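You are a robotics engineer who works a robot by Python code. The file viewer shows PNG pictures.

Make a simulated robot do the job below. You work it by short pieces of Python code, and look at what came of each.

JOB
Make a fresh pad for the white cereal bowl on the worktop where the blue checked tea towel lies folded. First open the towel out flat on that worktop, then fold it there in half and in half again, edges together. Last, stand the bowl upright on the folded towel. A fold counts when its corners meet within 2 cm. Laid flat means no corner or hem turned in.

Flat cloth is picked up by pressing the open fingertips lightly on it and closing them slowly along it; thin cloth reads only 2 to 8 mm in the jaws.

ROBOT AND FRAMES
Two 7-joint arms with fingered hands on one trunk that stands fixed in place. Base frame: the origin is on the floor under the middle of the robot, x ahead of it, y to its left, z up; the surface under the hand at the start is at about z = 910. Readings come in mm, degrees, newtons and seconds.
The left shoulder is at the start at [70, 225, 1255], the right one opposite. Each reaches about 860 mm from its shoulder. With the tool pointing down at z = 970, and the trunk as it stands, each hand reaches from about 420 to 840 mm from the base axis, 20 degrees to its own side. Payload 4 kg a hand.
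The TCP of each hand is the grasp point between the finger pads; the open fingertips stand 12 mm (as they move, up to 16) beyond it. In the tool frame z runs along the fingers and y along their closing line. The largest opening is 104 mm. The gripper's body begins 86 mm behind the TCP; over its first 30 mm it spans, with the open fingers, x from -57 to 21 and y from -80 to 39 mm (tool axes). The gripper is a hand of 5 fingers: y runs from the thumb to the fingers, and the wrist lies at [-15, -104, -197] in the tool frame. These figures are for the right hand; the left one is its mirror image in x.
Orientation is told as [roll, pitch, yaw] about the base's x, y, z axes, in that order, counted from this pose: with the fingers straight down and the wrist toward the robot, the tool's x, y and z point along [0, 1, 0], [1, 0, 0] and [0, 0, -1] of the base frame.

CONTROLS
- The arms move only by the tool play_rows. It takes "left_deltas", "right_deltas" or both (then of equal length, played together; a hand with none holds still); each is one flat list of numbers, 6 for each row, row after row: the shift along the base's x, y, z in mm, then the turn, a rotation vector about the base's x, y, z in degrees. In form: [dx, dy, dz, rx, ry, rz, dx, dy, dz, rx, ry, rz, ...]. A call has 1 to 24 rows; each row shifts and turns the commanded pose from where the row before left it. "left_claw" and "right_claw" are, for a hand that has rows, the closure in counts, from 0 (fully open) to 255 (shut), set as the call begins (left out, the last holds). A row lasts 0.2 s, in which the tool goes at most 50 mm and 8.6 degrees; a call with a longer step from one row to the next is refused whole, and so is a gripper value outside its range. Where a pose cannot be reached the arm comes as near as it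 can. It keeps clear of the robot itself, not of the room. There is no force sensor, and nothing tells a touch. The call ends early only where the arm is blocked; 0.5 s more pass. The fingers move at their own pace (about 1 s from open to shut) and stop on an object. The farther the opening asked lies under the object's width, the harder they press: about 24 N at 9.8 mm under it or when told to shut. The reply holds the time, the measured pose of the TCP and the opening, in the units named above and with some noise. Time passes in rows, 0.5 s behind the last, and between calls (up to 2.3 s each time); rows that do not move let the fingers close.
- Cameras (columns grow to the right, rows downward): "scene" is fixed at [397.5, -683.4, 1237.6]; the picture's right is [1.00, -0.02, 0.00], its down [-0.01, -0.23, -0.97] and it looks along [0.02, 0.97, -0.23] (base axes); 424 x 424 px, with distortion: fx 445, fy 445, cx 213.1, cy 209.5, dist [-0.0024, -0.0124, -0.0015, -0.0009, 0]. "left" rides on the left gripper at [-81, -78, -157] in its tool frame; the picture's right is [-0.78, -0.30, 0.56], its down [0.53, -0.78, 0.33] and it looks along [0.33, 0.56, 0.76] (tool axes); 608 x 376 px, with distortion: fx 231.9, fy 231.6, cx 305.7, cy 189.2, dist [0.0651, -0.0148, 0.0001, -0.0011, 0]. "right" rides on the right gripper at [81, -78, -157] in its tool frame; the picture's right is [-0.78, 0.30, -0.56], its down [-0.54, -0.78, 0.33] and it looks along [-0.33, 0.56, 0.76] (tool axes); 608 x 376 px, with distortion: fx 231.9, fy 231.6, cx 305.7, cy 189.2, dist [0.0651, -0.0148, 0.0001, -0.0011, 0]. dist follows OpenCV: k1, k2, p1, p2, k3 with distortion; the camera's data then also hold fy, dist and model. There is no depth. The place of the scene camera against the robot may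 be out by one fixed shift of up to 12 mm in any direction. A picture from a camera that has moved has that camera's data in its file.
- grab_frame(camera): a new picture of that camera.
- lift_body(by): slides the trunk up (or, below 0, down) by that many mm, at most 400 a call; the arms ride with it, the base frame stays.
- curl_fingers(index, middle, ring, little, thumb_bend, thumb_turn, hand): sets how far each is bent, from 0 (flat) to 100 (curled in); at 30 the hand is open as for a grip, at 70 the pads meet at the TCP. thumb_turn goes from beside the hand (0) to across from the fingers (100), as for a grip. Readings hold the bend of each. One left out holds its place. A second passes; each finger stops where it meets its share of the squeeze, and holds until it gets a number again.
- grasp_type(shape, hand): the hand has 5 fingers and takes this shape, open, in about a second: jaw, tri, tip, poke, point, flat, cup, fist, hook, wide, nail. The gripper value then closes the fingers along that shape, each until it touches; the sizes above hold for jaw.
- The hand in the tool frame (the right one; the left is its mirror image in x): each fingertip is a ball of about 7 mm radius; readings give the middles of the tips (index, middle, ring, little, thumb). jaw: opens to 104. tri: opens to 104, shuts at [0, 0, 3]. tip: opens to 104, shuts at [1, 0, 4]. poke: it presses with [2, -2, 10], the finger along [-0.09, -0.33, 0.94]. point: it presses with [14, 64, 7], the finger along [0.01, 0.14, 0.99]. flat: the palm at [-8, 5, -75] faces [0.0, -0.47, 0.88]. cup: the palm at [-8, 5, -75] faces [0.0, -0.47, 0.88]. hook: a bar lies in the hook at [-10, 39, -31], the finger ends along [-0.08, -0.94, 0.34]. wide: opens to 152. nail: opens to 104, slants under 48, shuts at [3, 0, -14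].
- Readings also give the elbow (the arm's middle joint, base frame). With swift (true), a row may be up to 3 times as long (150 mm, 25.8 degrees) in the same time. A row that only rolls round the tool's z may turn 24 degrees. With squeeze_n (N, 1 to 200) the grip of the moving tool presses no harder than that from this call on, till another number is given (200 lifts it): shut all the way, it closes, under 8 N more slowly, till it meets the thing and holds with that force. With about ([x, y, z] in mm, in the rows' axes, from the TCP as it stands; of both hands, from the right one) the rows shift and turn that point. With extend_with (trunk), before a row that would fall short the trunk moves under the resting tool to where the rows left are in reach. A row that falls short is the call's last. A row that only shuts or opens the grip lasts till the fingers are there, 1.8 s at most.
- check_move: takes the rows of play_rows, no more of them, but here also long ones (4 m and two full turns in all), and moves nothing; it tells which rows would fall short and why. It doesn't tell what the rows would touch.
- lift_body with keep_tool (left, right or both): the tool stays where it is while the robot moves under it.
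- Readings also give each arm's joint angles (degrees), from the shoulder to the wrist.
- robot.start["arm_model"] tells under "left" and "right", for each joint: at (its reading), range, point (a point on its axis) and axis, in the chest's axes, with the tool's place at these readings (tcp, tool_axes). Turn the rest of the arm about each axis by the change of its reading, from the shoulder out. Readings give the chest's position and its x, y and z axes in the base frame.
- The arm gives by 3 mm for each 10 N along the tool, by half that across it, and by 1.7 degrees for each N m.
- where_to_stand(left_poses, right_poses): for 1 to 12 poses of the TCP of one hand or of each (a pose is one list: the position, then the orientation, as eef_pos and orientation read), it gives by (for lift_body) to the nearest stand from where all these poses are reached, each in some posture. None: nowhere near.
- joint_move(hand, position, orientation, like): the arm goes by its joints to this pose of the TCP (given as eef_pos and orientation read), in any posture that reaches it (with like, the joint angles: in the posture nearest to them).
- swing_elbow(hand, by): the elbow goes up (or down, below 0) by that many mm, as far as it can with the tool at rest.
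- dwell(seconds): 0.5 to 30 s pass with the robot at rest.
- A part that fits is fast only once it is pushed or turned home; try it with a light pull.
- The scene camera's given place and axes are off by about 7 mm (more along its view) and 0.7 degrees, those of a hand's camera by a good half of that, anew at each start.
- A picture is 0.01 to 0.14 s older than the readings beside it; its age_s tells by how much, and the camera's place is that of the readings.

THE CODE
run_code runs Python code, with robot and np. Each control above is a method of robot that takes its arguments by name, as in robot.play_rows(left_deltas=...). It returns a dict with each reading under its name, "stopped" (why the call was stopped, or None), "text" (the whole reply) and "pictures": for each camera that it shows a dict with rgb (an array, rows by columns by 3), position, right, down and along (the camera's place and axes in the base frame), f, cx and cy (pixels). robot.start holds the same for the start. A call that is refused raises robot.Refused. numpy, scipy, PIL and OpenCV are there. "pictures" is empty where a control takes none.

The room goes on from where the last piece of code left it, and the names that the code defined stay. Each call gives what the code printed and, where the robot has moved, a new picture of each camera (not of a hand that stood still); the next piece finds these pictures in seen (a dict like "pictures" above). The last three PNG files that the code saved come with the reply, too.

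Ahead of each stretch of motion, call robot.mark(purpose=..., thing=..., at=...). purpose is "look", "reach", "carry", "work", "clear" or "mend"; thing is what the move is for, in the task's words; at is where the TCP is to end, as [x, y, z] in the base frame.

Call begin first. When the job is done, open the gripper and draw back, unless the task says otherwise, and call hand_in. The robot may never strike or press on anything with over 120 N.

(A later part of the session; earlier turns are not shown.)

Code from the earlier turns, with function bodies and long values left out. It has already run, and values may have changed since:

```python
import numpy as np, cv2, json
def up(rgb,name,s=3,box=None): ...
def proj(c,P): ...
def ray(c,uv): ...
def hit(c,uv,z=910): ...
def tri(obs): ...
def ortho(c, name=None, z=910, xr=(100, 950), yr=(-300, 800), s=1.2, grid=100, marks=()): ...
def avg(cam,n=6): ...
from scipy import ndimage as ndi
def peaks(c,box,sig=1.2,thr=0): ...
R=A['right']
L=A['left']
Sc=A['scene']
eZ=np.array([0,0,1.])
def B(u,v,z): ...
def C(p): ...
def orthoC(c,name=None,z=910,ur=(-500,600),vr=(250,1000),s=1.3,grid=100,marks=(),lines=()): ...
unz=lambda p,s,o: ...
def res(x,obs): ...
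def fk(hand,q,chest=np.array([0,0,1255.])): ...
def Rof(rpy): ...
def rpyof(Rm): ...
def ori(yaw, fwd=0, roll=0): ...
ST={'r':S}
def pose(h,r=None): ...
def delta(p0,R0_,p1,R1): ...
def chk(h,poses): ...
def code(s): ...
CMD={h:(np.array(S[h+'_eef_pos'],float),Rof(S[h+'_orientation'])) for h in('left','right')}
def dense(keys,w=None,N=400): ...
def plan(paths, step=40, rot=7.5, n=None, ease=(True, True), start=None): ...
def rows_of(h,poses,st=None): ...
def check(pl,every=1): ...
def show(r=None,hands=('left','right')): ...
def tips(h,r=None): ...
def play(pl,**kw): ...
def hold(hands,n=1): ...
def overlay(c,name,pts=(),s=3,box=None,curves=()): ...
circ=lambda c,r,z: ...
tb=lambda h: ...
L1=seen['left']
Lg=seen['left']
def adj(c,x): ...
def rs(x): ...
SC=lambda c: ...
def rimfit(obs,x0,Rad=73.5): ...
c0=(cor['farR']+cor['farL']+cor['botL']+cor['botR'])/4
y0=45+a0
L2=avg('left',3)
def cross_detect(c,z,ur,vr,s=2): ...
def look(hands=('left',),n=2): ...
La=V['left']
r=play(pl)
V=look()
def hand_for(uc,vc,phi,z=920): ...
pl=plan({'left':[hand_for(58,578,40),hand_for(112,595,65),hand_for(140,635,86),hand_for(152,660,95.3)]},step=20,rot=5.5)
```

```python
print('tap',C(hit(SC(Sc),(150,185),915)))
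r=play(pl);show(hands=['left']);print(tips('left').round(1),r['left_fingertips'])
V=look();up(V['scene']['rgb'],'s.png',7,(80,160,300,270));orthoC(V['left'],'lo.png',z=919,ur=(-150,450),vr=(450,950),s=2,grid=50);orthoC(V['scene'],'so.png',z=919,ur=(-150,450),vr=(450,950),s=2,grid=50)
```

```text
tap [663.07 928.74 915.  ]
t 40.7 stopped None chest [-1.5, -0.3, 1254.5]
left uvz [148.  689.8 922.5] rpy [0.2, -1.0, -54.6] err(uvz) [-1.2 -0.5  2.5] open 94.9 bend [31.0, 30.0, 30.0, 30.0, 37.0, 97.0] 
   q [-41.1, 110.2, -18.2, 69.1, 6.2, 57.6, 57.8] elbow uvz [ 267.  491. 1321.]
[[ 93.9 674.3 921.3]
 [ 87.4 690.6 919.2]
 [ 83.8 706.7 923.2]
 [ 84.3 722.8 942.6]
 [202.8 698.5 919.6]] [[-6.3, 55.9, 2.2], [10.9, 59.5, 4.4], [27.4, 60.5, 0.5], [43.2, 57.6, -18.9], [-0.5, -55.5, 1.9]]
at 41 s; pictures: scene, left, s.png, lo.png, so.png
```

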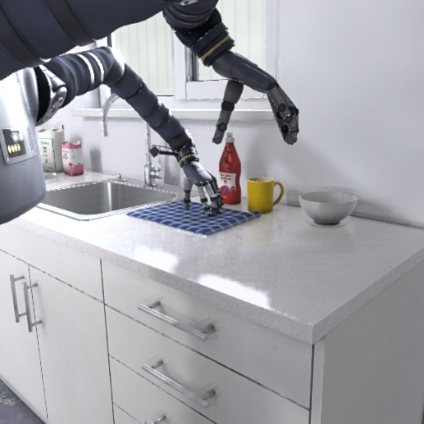

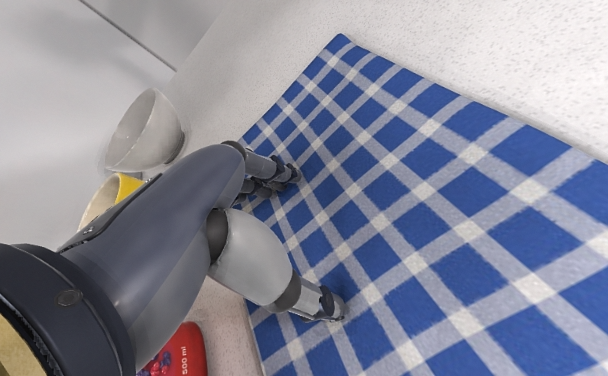

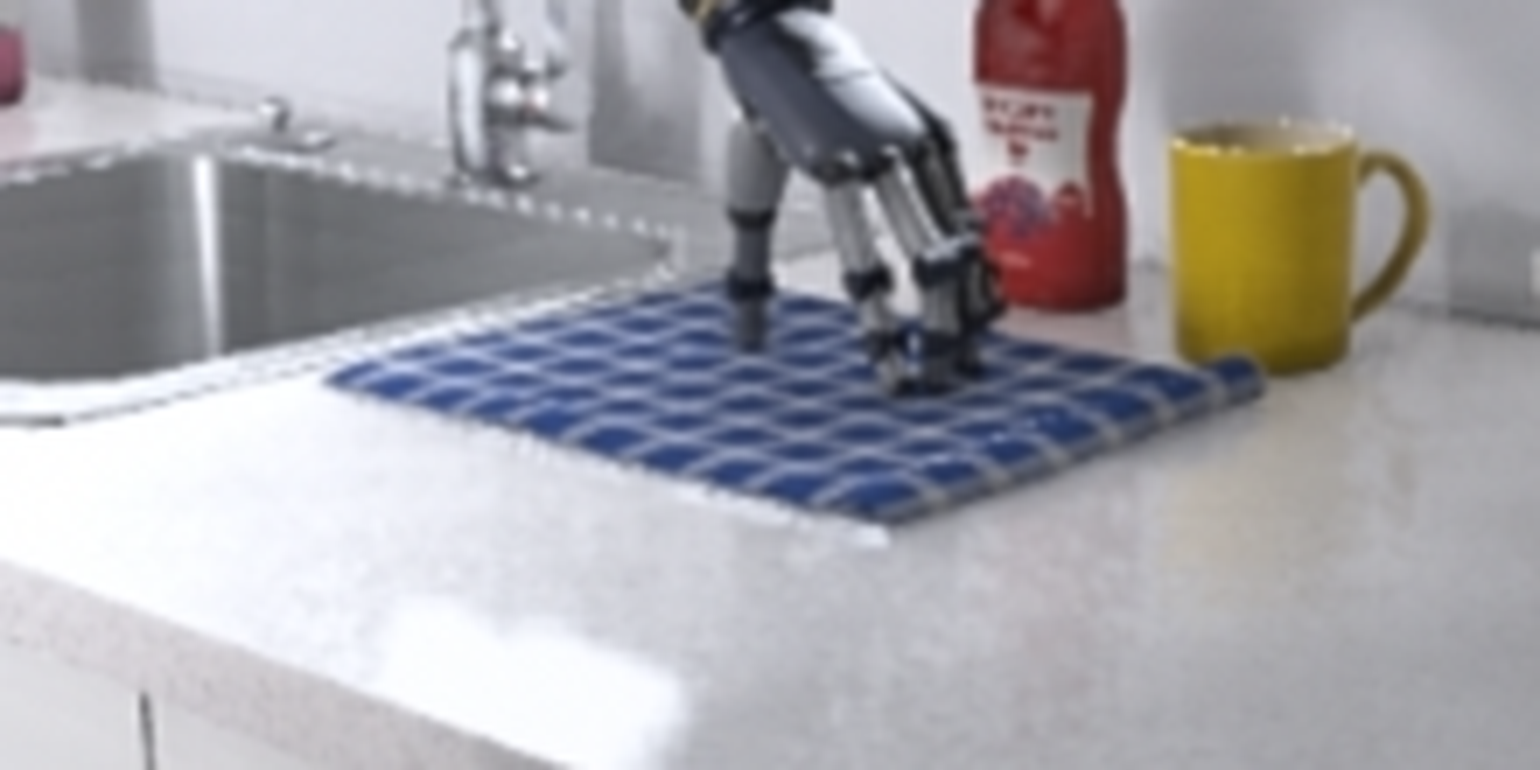

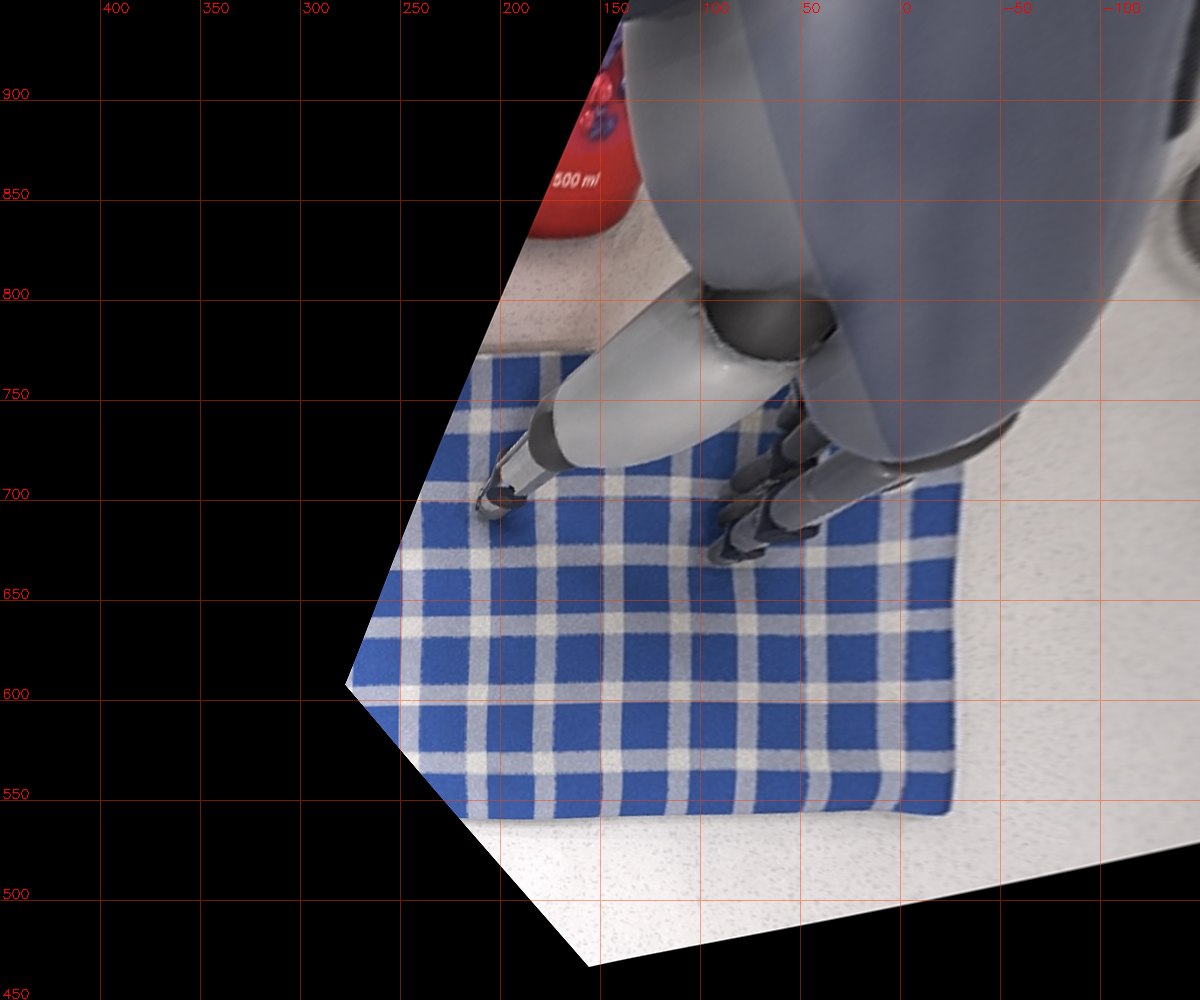

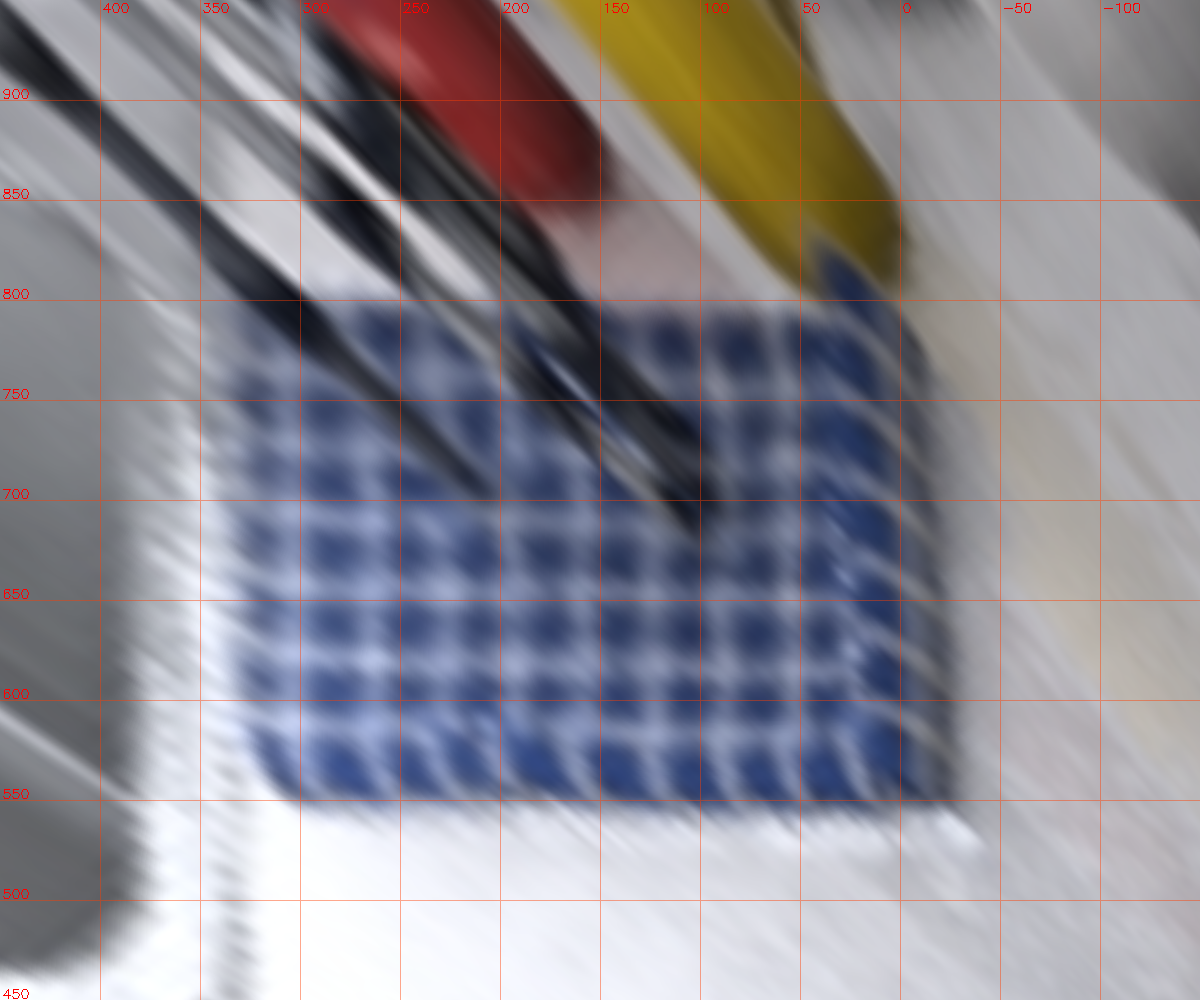

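```python
p0,Rc=CMD['left']
pl=plan({'left':[(p0+B(14,15,0),Rc)]},step=10)
r=play(pl)
robot.mark(purpose='reach',thing='tea towel, top pair of layers at the open end',at=[float(x) for x in B(290,680,925)])
p0=CMD['left'][0]
pl=plan({'left':[(p0+eZ*22+B(4,0,0),Rc),(B(230,683,965),ori(-49,1)),(B(290,678,960),ori(-45,1))]},step=30)
r=play(pl,left_claw=0);show(hands=['left']);print(tips('left').round(1),r['left_fingertips'])
V=look();up(V['left']['rgb'],'l.png',2.5);orthoC(V['left'],'lo.png',z=919,ur=(100,420),vr=(520,830),s=3.5,grid=50)
```

```text
t 46.9 stopped None chest [-0.2, 0.1, 1255.6]
left uvz [288.5 676.7 959. ] rpy [0.0, -1.1, -44.8] err(uvz) [-1.5 -1.3 -1. ] open 102.7 bend [31.0, 30.0, 30.0, 30.0, 30.0, 97.0] 
   q [-15.9, 109.0, -55.4, 61.6, 16.4, 69.1, 50.5] elbow uvz [ 309.  460. 1341.]
[[232.5 670.6 957.9]
 [229.8 687.7 955.9]
 [228.1 704.3 959.7]
 [231.4 720.1 979. ]
 [347.5 677.6 955.7]] [[-6.3, 55.9, 2.2], [10.8, 58.7, 4.2], [27.4, 60.5, 0.5], [43.2, 57.6, -18.9], [1.1, -59.1, 2.2]]
at 47 s; pictures: scene, left, l.png, lo.png
```

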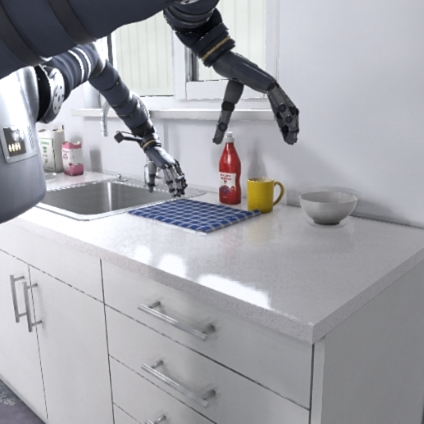

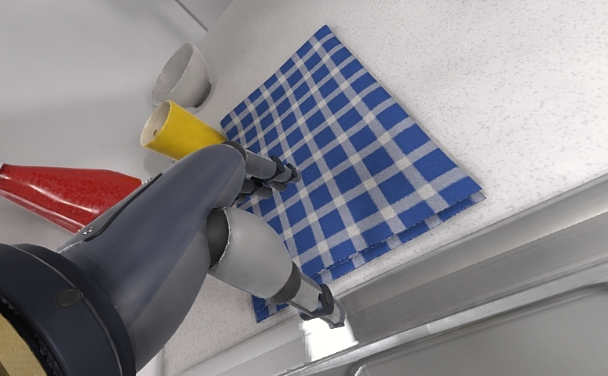

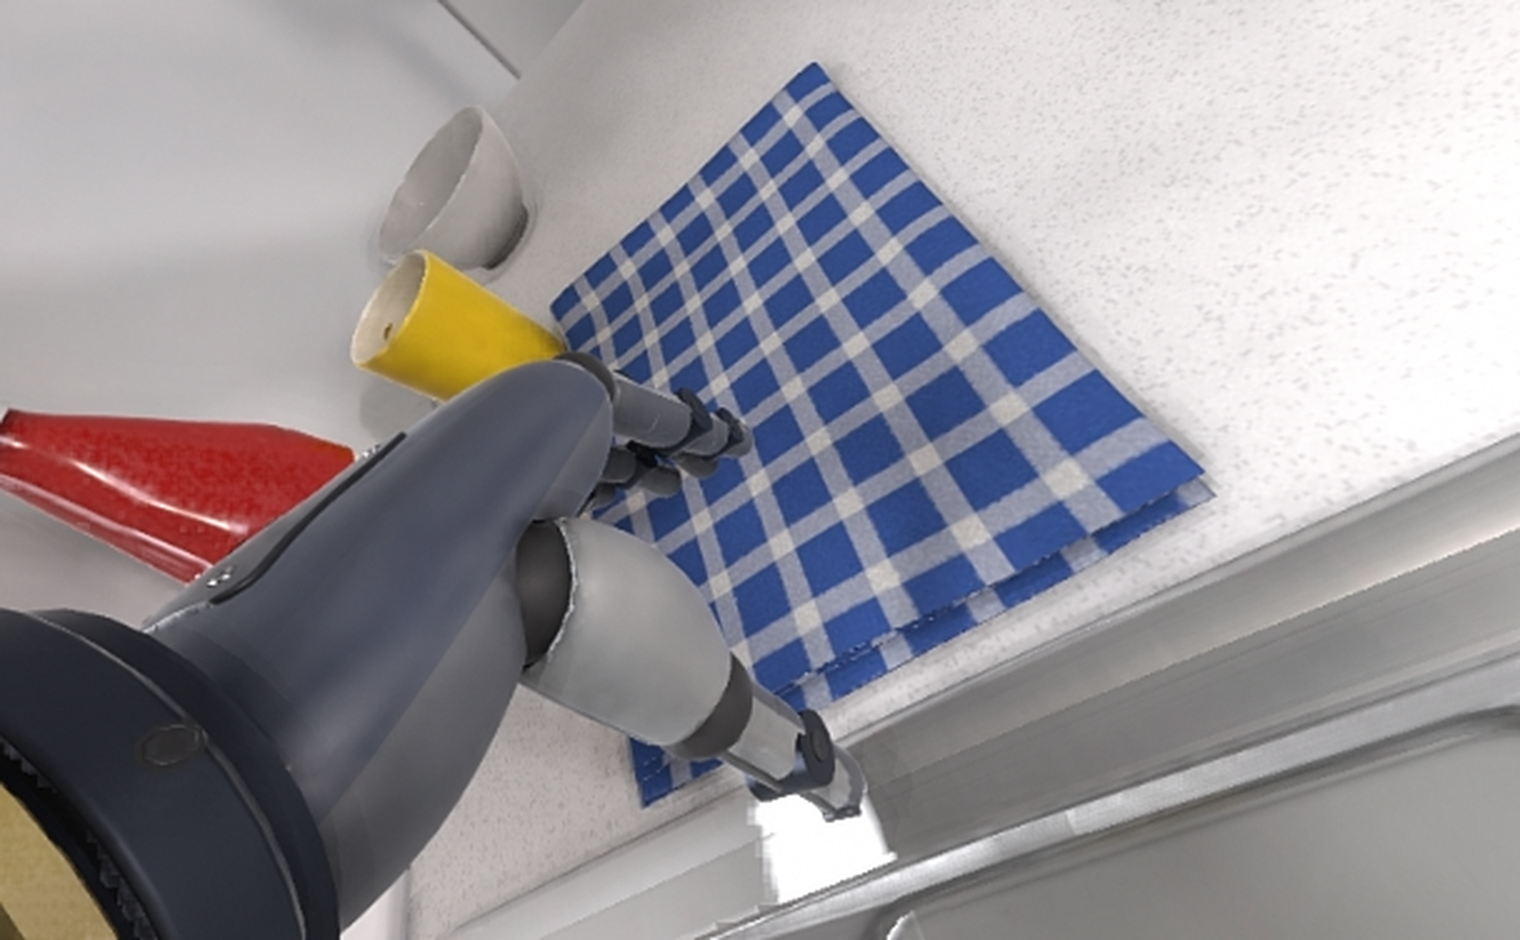

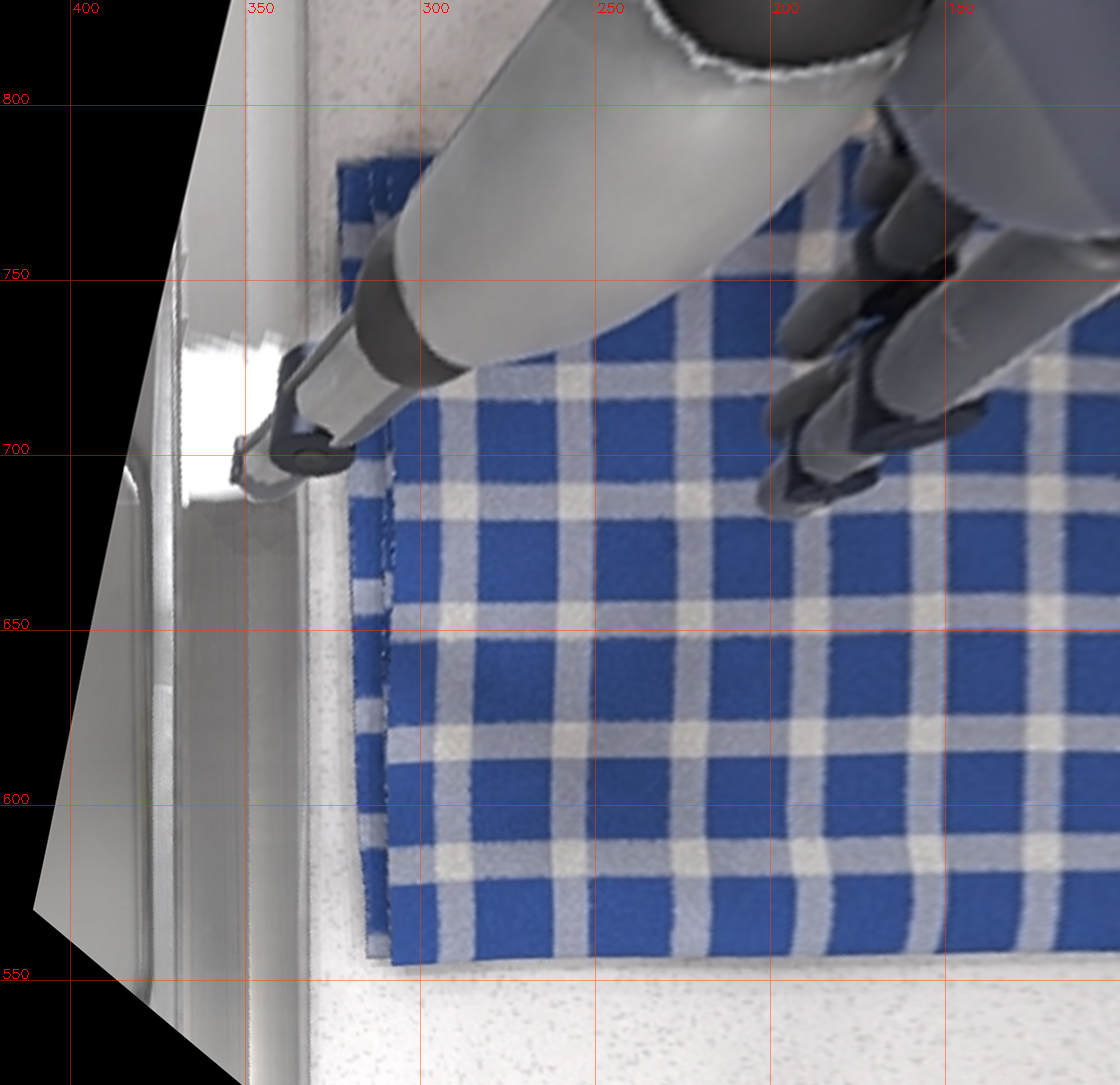

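```python
HIST=[L,L1,Lg,L2,La,V['left']]
def hp(c,z,ur,vr,s=2):
    g=orthoC(c,None,z,ur,vr,s,grid=0).astype(np.float32).mean(2);return ndi.gaussian_filter(g,1)-ndi.gaussian_filter(g,6)
def sweep(c1,c2,ur,vr,zs):
    o=[]
    for z in zs:
        a=hp(c1,z,ur,vr);b=hp(c2,z,ur,vr);m=cv2.matchTemplate(a,b[14:-14,14:-14],cv2.TM_CCOEFF_NORMED)
        j=np.unravel_index(np.argmax(m),m.shape);o.append((z,round(float(m.max()),2),(j[1]-14)/2,(j[0]-14)/2))
    return o
print(sweep(L2,La,(-240,-180),(580,680),range(902,918,2)))
print(sweep(L2,La,(-130,-70),(560,680),range(912,926,2)))
print(sweep(L2,R,(-260,-180),(580,700),range(902,918,2)))
print(C(L2['position']),C(La['position']))
up(V['left']['rgb'],'l.png',8,(305,170,495,295))
```

```text
[(902, 0.24, np.float64(-4.5), np.float64(5.5)), (904, 0.2, np.float64(-4.0), np.float64(5.0)), (906, 0.18, np.float64(-3.0), np.float64(4.0)), (908, 0.16, np.float64(-2.0), np.float64(3.5)), (910, 0.15, np.float64(-1.5), np.float64(3.0)), (912, 0.15, np.float64(-0.5), np.float64(2.5)), (914, 0.15, np.float64(0.5), np.float64(2.0)), (916, 0.13, np.float64(1.0), np.float64(1.5))]
[(912, 0.94, np.float64(-1.5), np.float64(4.0)), (914, 0.96, np.float64(-1.0), np.float64(3.5)), (916, 0.97, np.float64(-0.5), np.float64(3.0)), (918, 0.98, np.float64(0.0), np.float64(2.5)), (920, 0.99, np.float64(0.5), np.float64(2.0)), (922, 0.99, np.float64(1.0), np.float64(1.0)), (924, 0.99, np.float64(1.5), np.float64(0.5))]
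[(902, 0.35, np.float64(5.5), np.float64(0.5)), (904, 0.38, np.float64(5.0), np.float64(0.5)), (906, 0.42, np.float64(4.5), np.float64(0.5)), (908, 0.44, np.float64(4.0), np.float64(0.5)), (910, 0.46, np.float64(3.5), np.float64(0.5)), (912, 0.47, np.float64(2.5), np.float64(0.5)), (914, 0.48, np.float64(2.0), np.float64(0.5)), (916, 0.48, np.float64(1.5), np.float64(0.5))]
[-129.68  505.16 1140.7 ] [ -83.72  490.59 1080.2 ]
at 47 s; pictures: l.png
```

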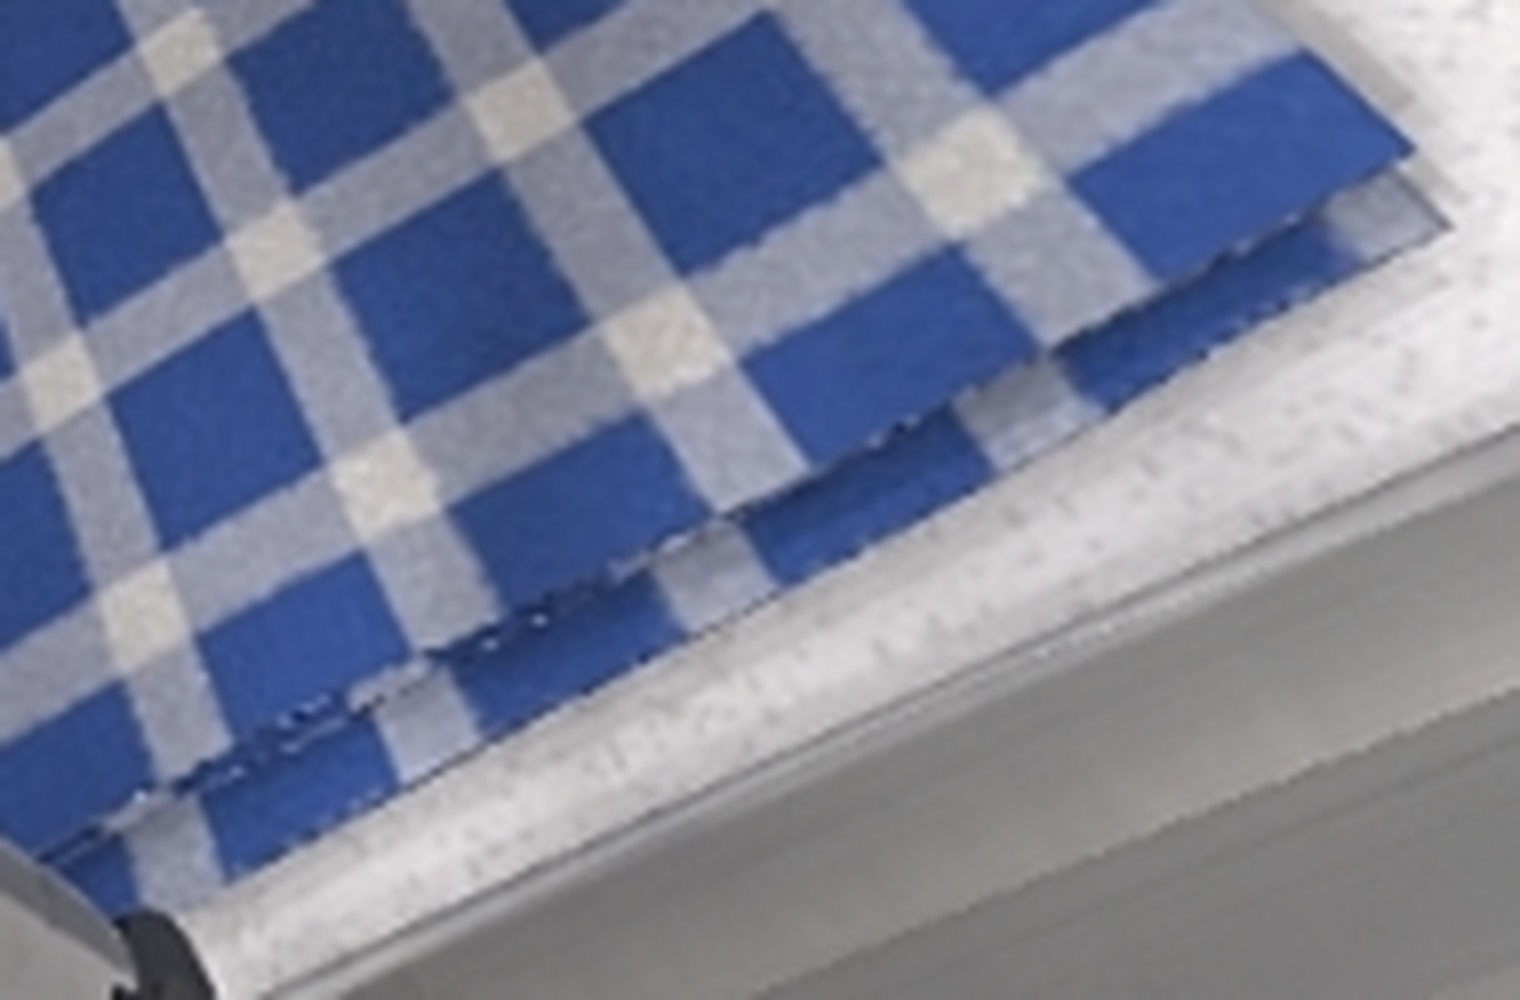

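```python
r=robot.curl_fingers(index=68,middle=68,ring=68,little=68,thumb_bend=45,thumb_turn=100,hand='left');ST['r']=r
print(r['left_fingertips'],r['left_bend'])
ft=np.array(r['left_fingertips'])
u0=318+ft[4,1]+1.3
pl=plan({'left':[(B(u0,691,923.2),ori(-45,2))]},step=14)
r=play(pl);show(hands=['left']);print(tips('left').round(1),r['left_fingertips'])
V=look();HIST.append(V['left']);overlay(V['left'],'l.png',tb('left'),8,(240,170,420,310))
```

```text
[[-7.0, 17.8, 7.1], [11.7, 22.6, 6.5], [27.9, 15.7, 0.6], [46.3, 22.0, -9.2], [-0.1, -39.7, 2.9]] [57.0, 56.0, 63.0, 57.0, 46.0, 100.0]
t 49.5 stopped None chest [0.4, -1.7, 1254.3]
left uvz [278.2 689.2 925.1] rpy [0.1, -1.6, -44.9] err(uvz) [-1.4 -1.8  1.9] open 34.5 bend [69.0, 68.0, 68.0, 67.0, 52.0, 100.0] 
   q [-21.2, 101.2, -42.7, 55.0, 7.7, 68.4, 54.9] elbow uvz [ 316.  462. 1299.]
[[268.9 682.4 921.2]
 [268.1 700.  921.5]
 [268.5 716.4 925.3]
 [265.8 732.3 937.1]
 [317.8 689.1 921.1]] [[-6.8, 9.2, 4.1], [10.8, 10.1, 3.9], [27.2, 9.8, 0.1], [43.1, 12.9, -11.6], [-0.1, -39.7, 2.9]]
at 50 s; pictures: scene, left, l.png
```

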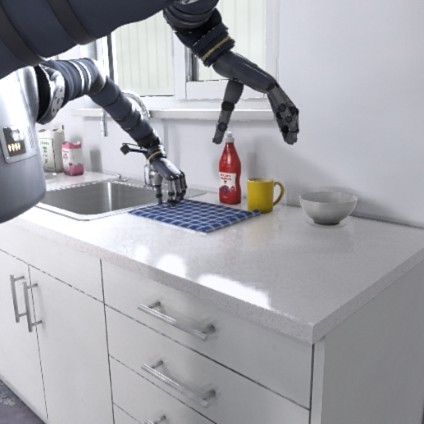

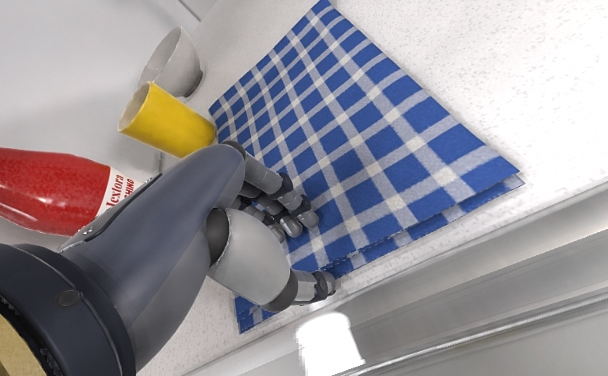

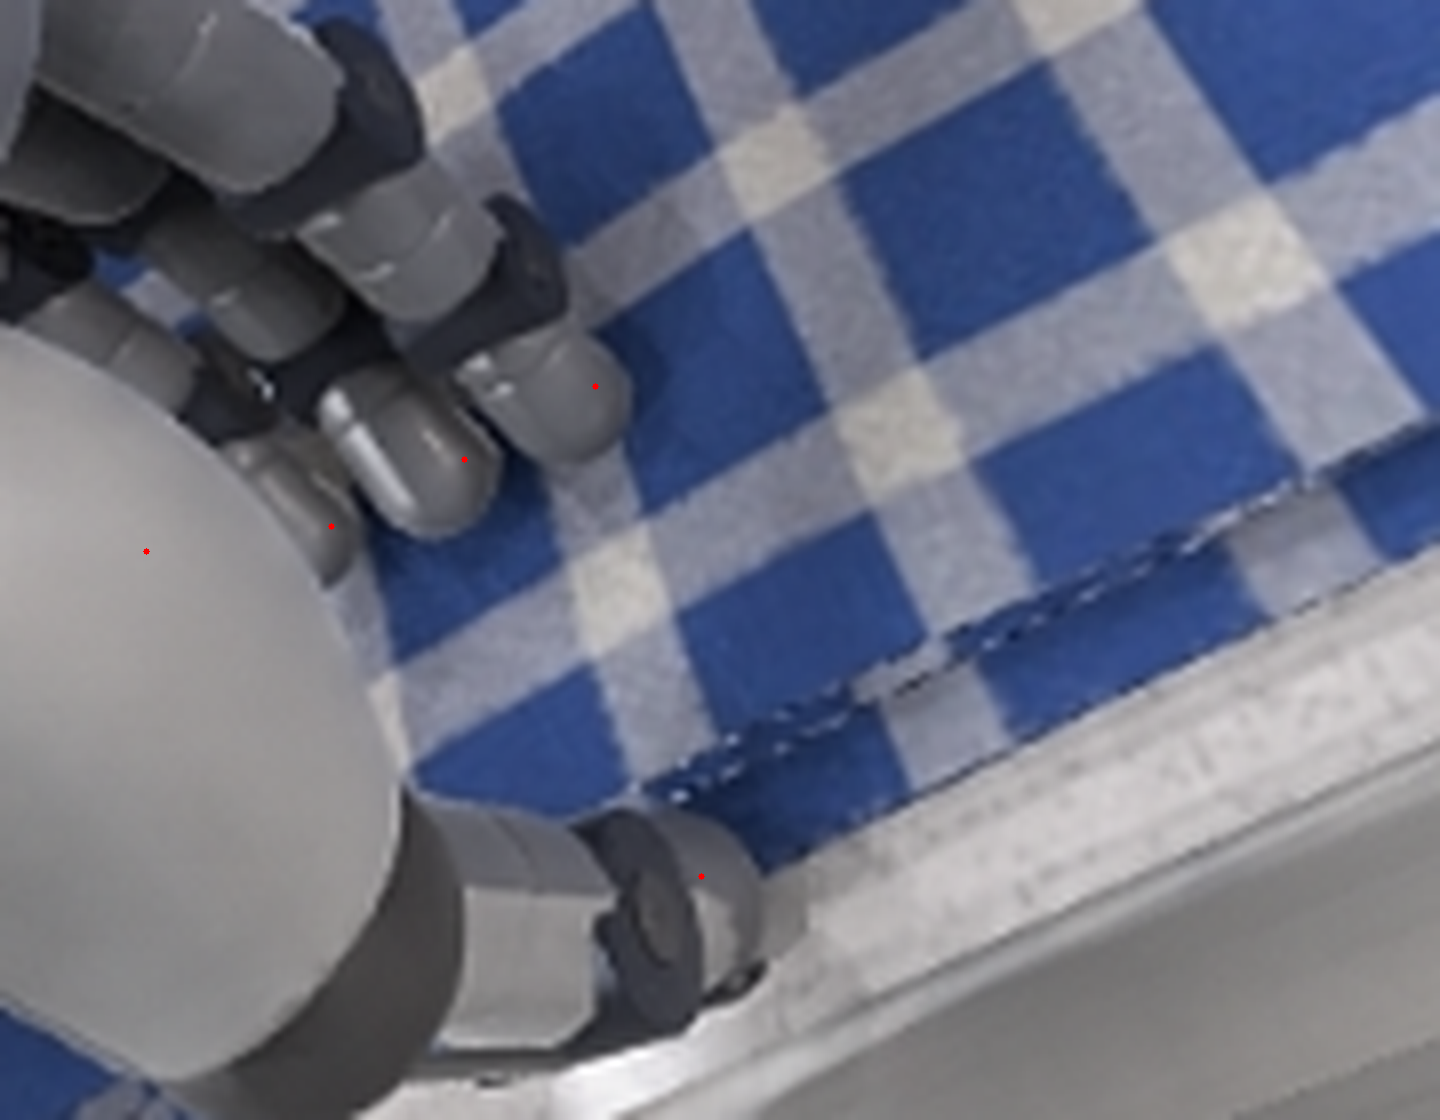

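```python
r=robot.curl_fingers(thumb_bend=57,hand='left');ST['r']=r
show(hands=['left']);print(tips('left').round(1),r['left_fingertips'])
V=look();HIST.append(V['left']);overlay(V['left'],'l.png',tb('left'),6,(230,150,480,340));up(V['scene']['rgb'],'s.png',9,(110,150,270,245))
```

```text
t 50.4 stopped None chest [0.5, -1.5, 1254.2]
left uvz [278.2 689.5 925.1] rpy [0.1, -1.6, -44.9] err(uvz) [-1.4 -1.5  1.9] open 22.2 bend [69.0, 68.0, 68.0, 67.0, 56.0, 100.0] 
   q [-21.2, 101.3, -42.8, 55.1, 7.8, 68.4, 54.8] elbow uvz [ 316.  462. 1299.]
[[268.9 682.7 921.2]
 [268.1 700.3 921.5]
 [268.5 716.7 925.3]
 [265.8 732.6 937.1]
 [306.1 690.  920.8]] [[-6.8, 9.2, 4.1], [10.8, 10.1, 3.9], [27.2, 9.8, 0.1], [43.1, 12.9, -11.6], [0.5, -28.0, 3.5]]
at 50 s; pictures: scene, left, l.png, s.png
```

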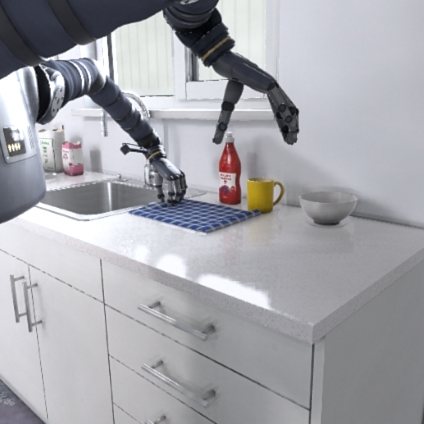

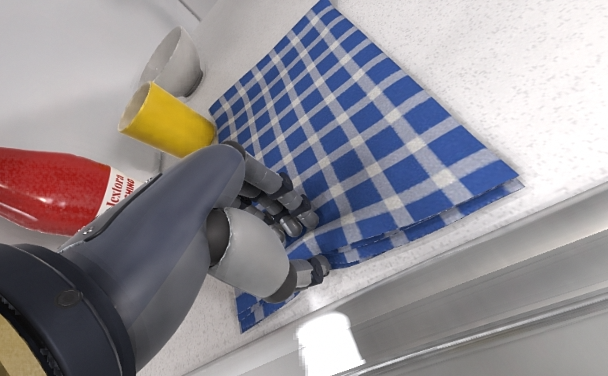

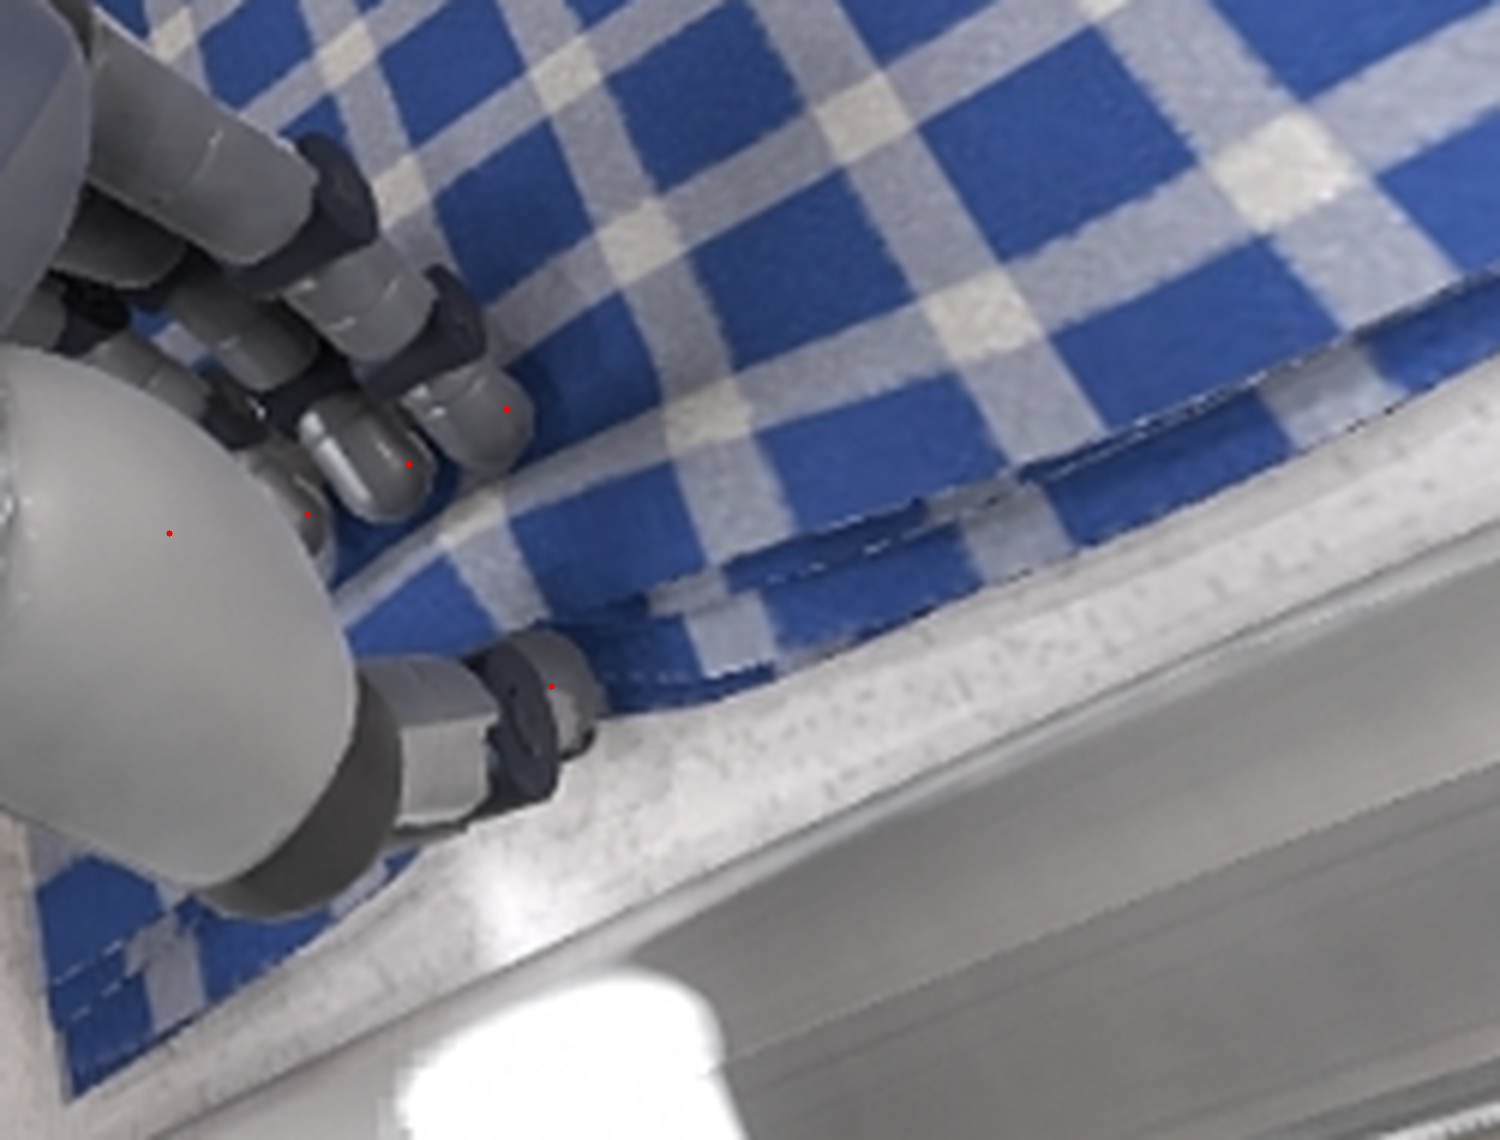

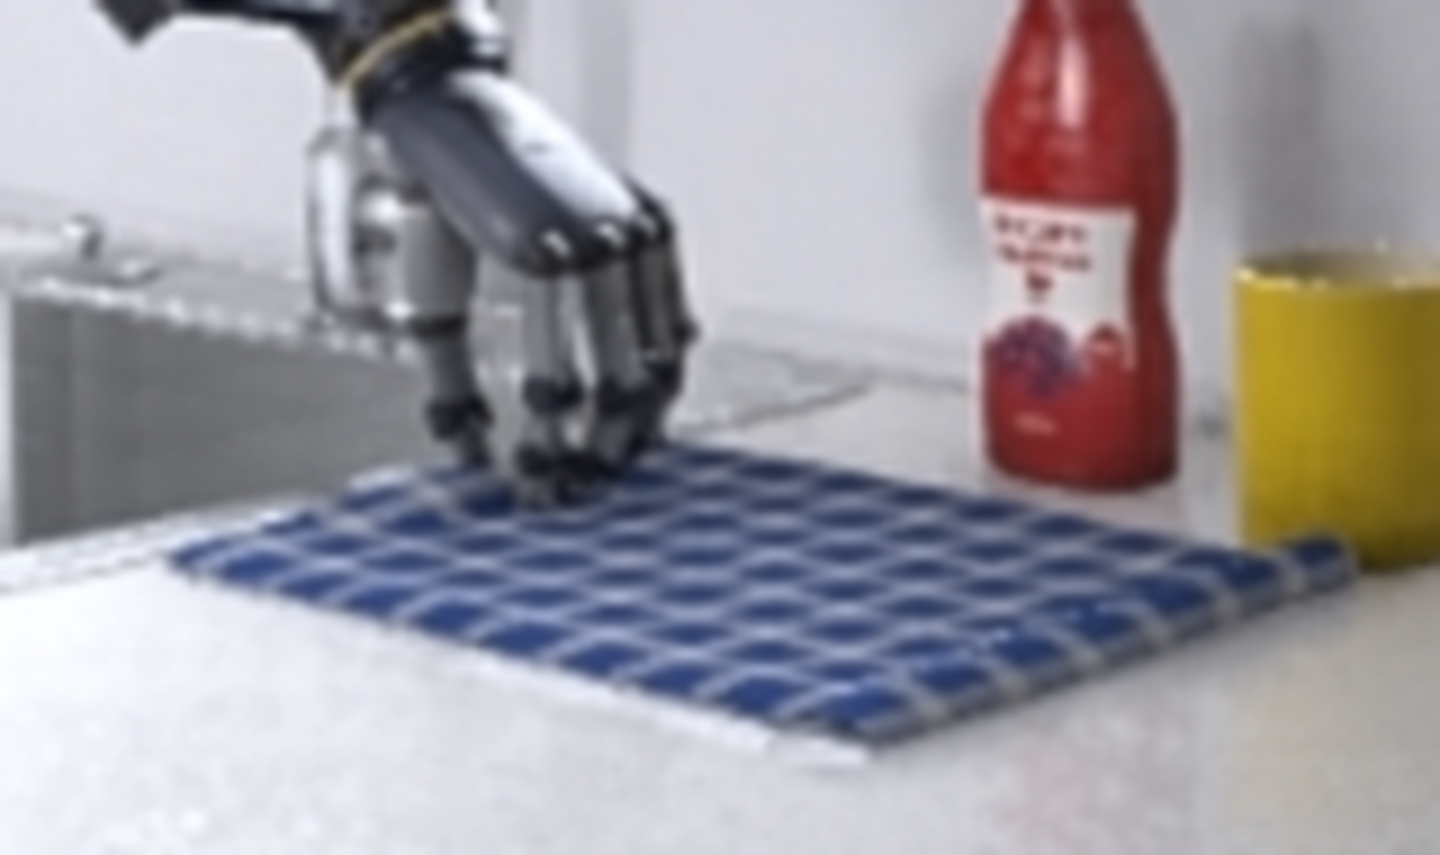

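```python
robot.mark(purpose='mend',thing='tea towel, part the top pair from the bottom pair',at=[float(x) for x in CMD['left'][0]])
r=robot.curl_fingers(thumb_bend=44,hand='left');ST['r']=r
show(hands=['left']);print(tips('left').round(1),r['left_fingertips'])
V=look();HIST.append(V['left']);overlay(V['left'],'l.png',tb('left'),6,(230,150,480,340))
```

```text
t 51.3 stopped None chest [0.6, -1.4, 1254.2]
left uvz [278.2 689.6 925. ] rpy [0.2, -1.8, -44.9] err(uvz) [-1.4 -1.4  1.8] open 35.3 bend [69.0, 68.0, 68.0, 67.0, 51.0, 100.0] 
   q [-21.1, 101.3, -42.7, 55.1, 7.8, 68.4, 54.8] elbow uvz [ 316.  462. 1299.]
[[268.8 682.8 921.2]
 [268.  700.4 921.5]
 [268.4 716.8 925.3]
 [265.7 732.7 937.1]
 [318.5 690.2 920.8]] [[-6.8, 9.2, 4.1], [10.8, 10.1, 3.9], [27.2, 9.8, 0.1], [43.1, 12.9, -11.6], [0.7, -40.4, 2.9]]
at 51 s; pictures: scene, left, l.png
```

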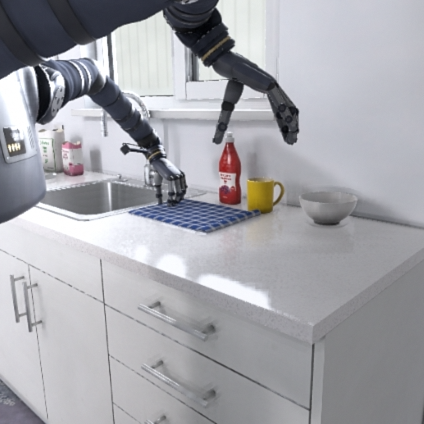

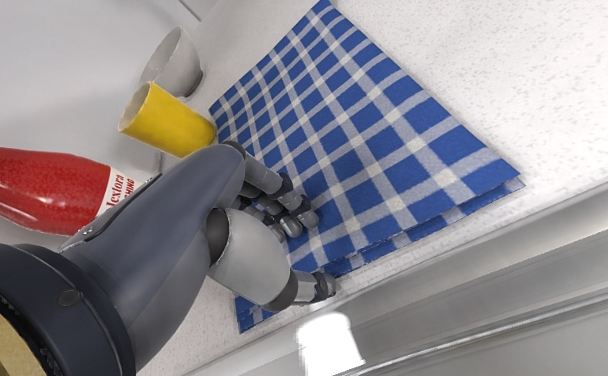

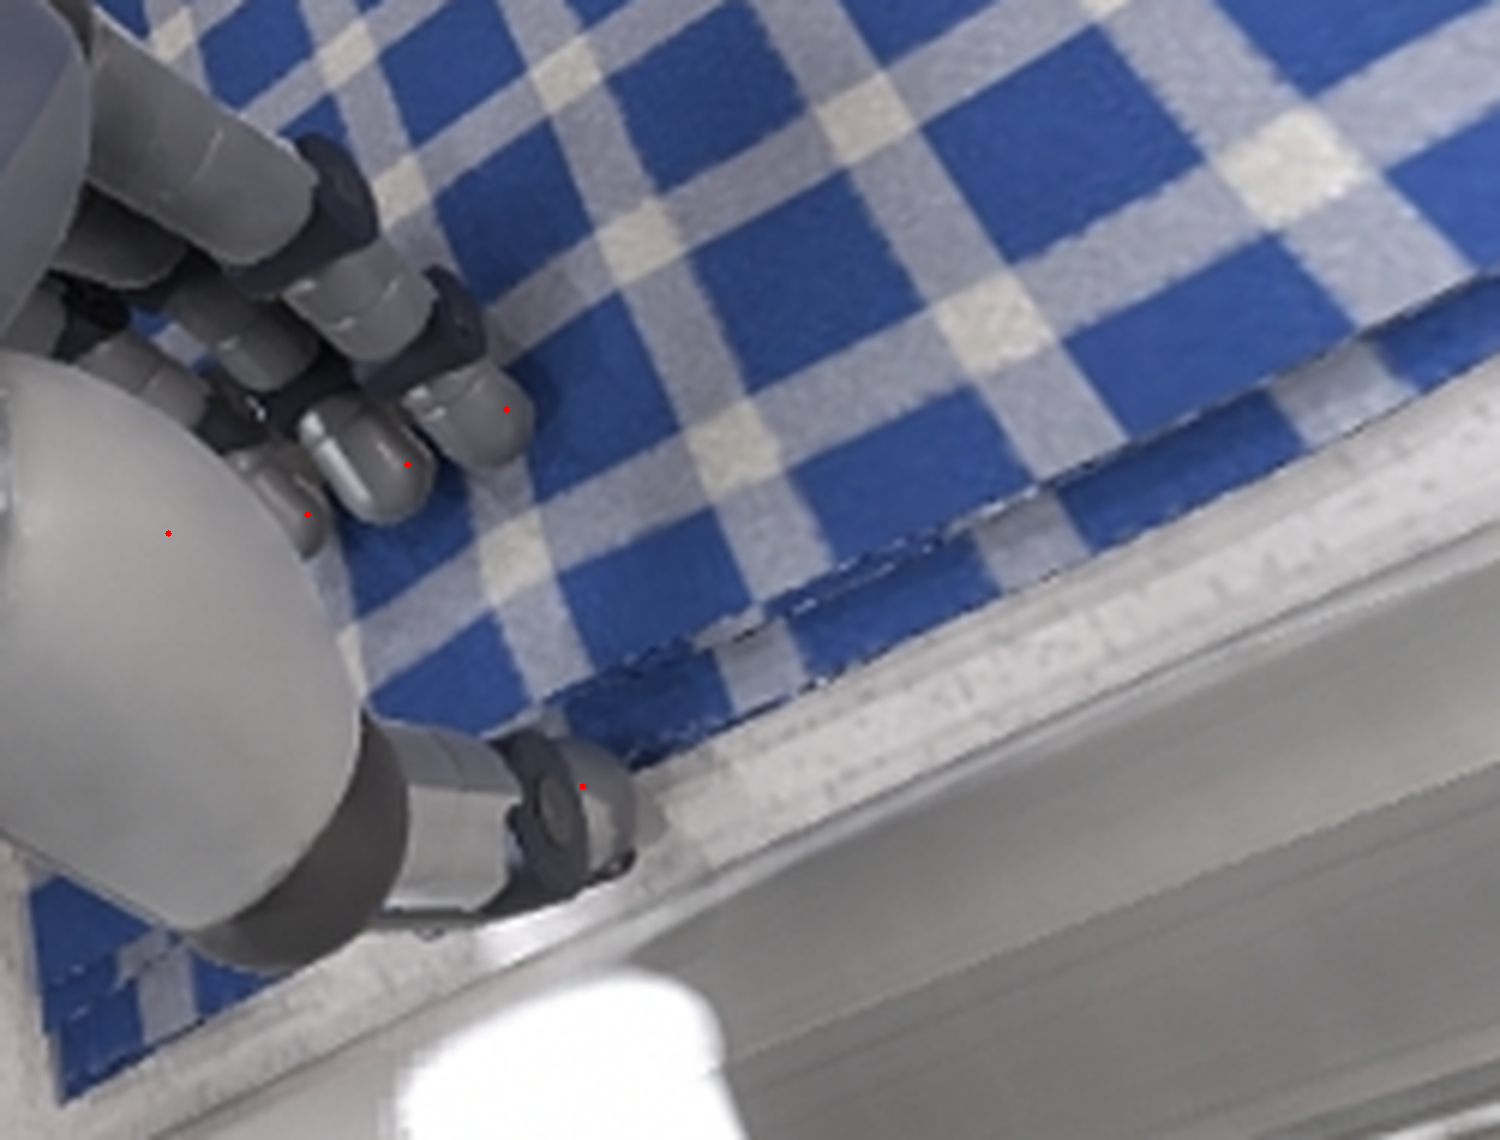

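```python
p0=CMD['left'][0]
r=play({'left':[(p0+eZ*0.4,ori(-45,-0.4))]});show(hands=['left']);print(tips('left').round(1))
r=robot.curl_fingers(thumb_bend=57,hand='left');ST['r']=r
show(hands=['left']);print(tips('left').round(1),r['left_fingertips'])
V=look();HIST.append(V['left']);overlay(V['left'],'l.png',tb('left'),6,(230,150,480,340))
```

```text
t 51.9 stopped None chest [0.9, -1.8, 1254.2]
left uvz [277.5 690.6 923.6] rpy [0.0, 0.3, -45.0] err(uvz) [-2.1 -0.4  0. ] open 35.2 bend [70.0, 69.0, 68.0, 67.0, 51.0, 100.0] 
   q [-21.6, 102.7, -42.9, 57.0, 7.2, 66.1, 55.5] elbow uvz [ 315.  463. 1305.]
[[269.6 684.2 919.6]
 [269.1 701.5 921. ]
 [267.7 717.8 923.4]
 [264.6 733.7 935.1]
 [318.  691.3 920.9]]
t 52.8 stopped None chest [0.5, -1.7, 1254.2]
left uvz [278.  690.6 923.6] rpy [0.0, 0.3, -45.0] err(uvz) [-1.6 -0.4  0. ] open 21.7 bend [69.0, 68.0, 68.0, 67.0, 57.0, 100.0] 
   q [-21.6, 102.6, -42.9, 57.0, 7.2, 66.1, 55.5] elbow uvz [ 315.  463. 1305.]
[[269.  684.9 919.7]
 [268.4 701.5 919.2]
 [268.2 717.8 923.4]
 [265.  733.7 935.1]
 [305.  689.8 920.1]] [[-5.7, 9.0, 3.9], [10.9, 9.6, 4.3], [27.2, 9.8, 0.1], [43.1, 12.9, -11.6], [-0.8, -27.0, 3.6]]
at 53 s; pictures: scene, left, l.png
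```

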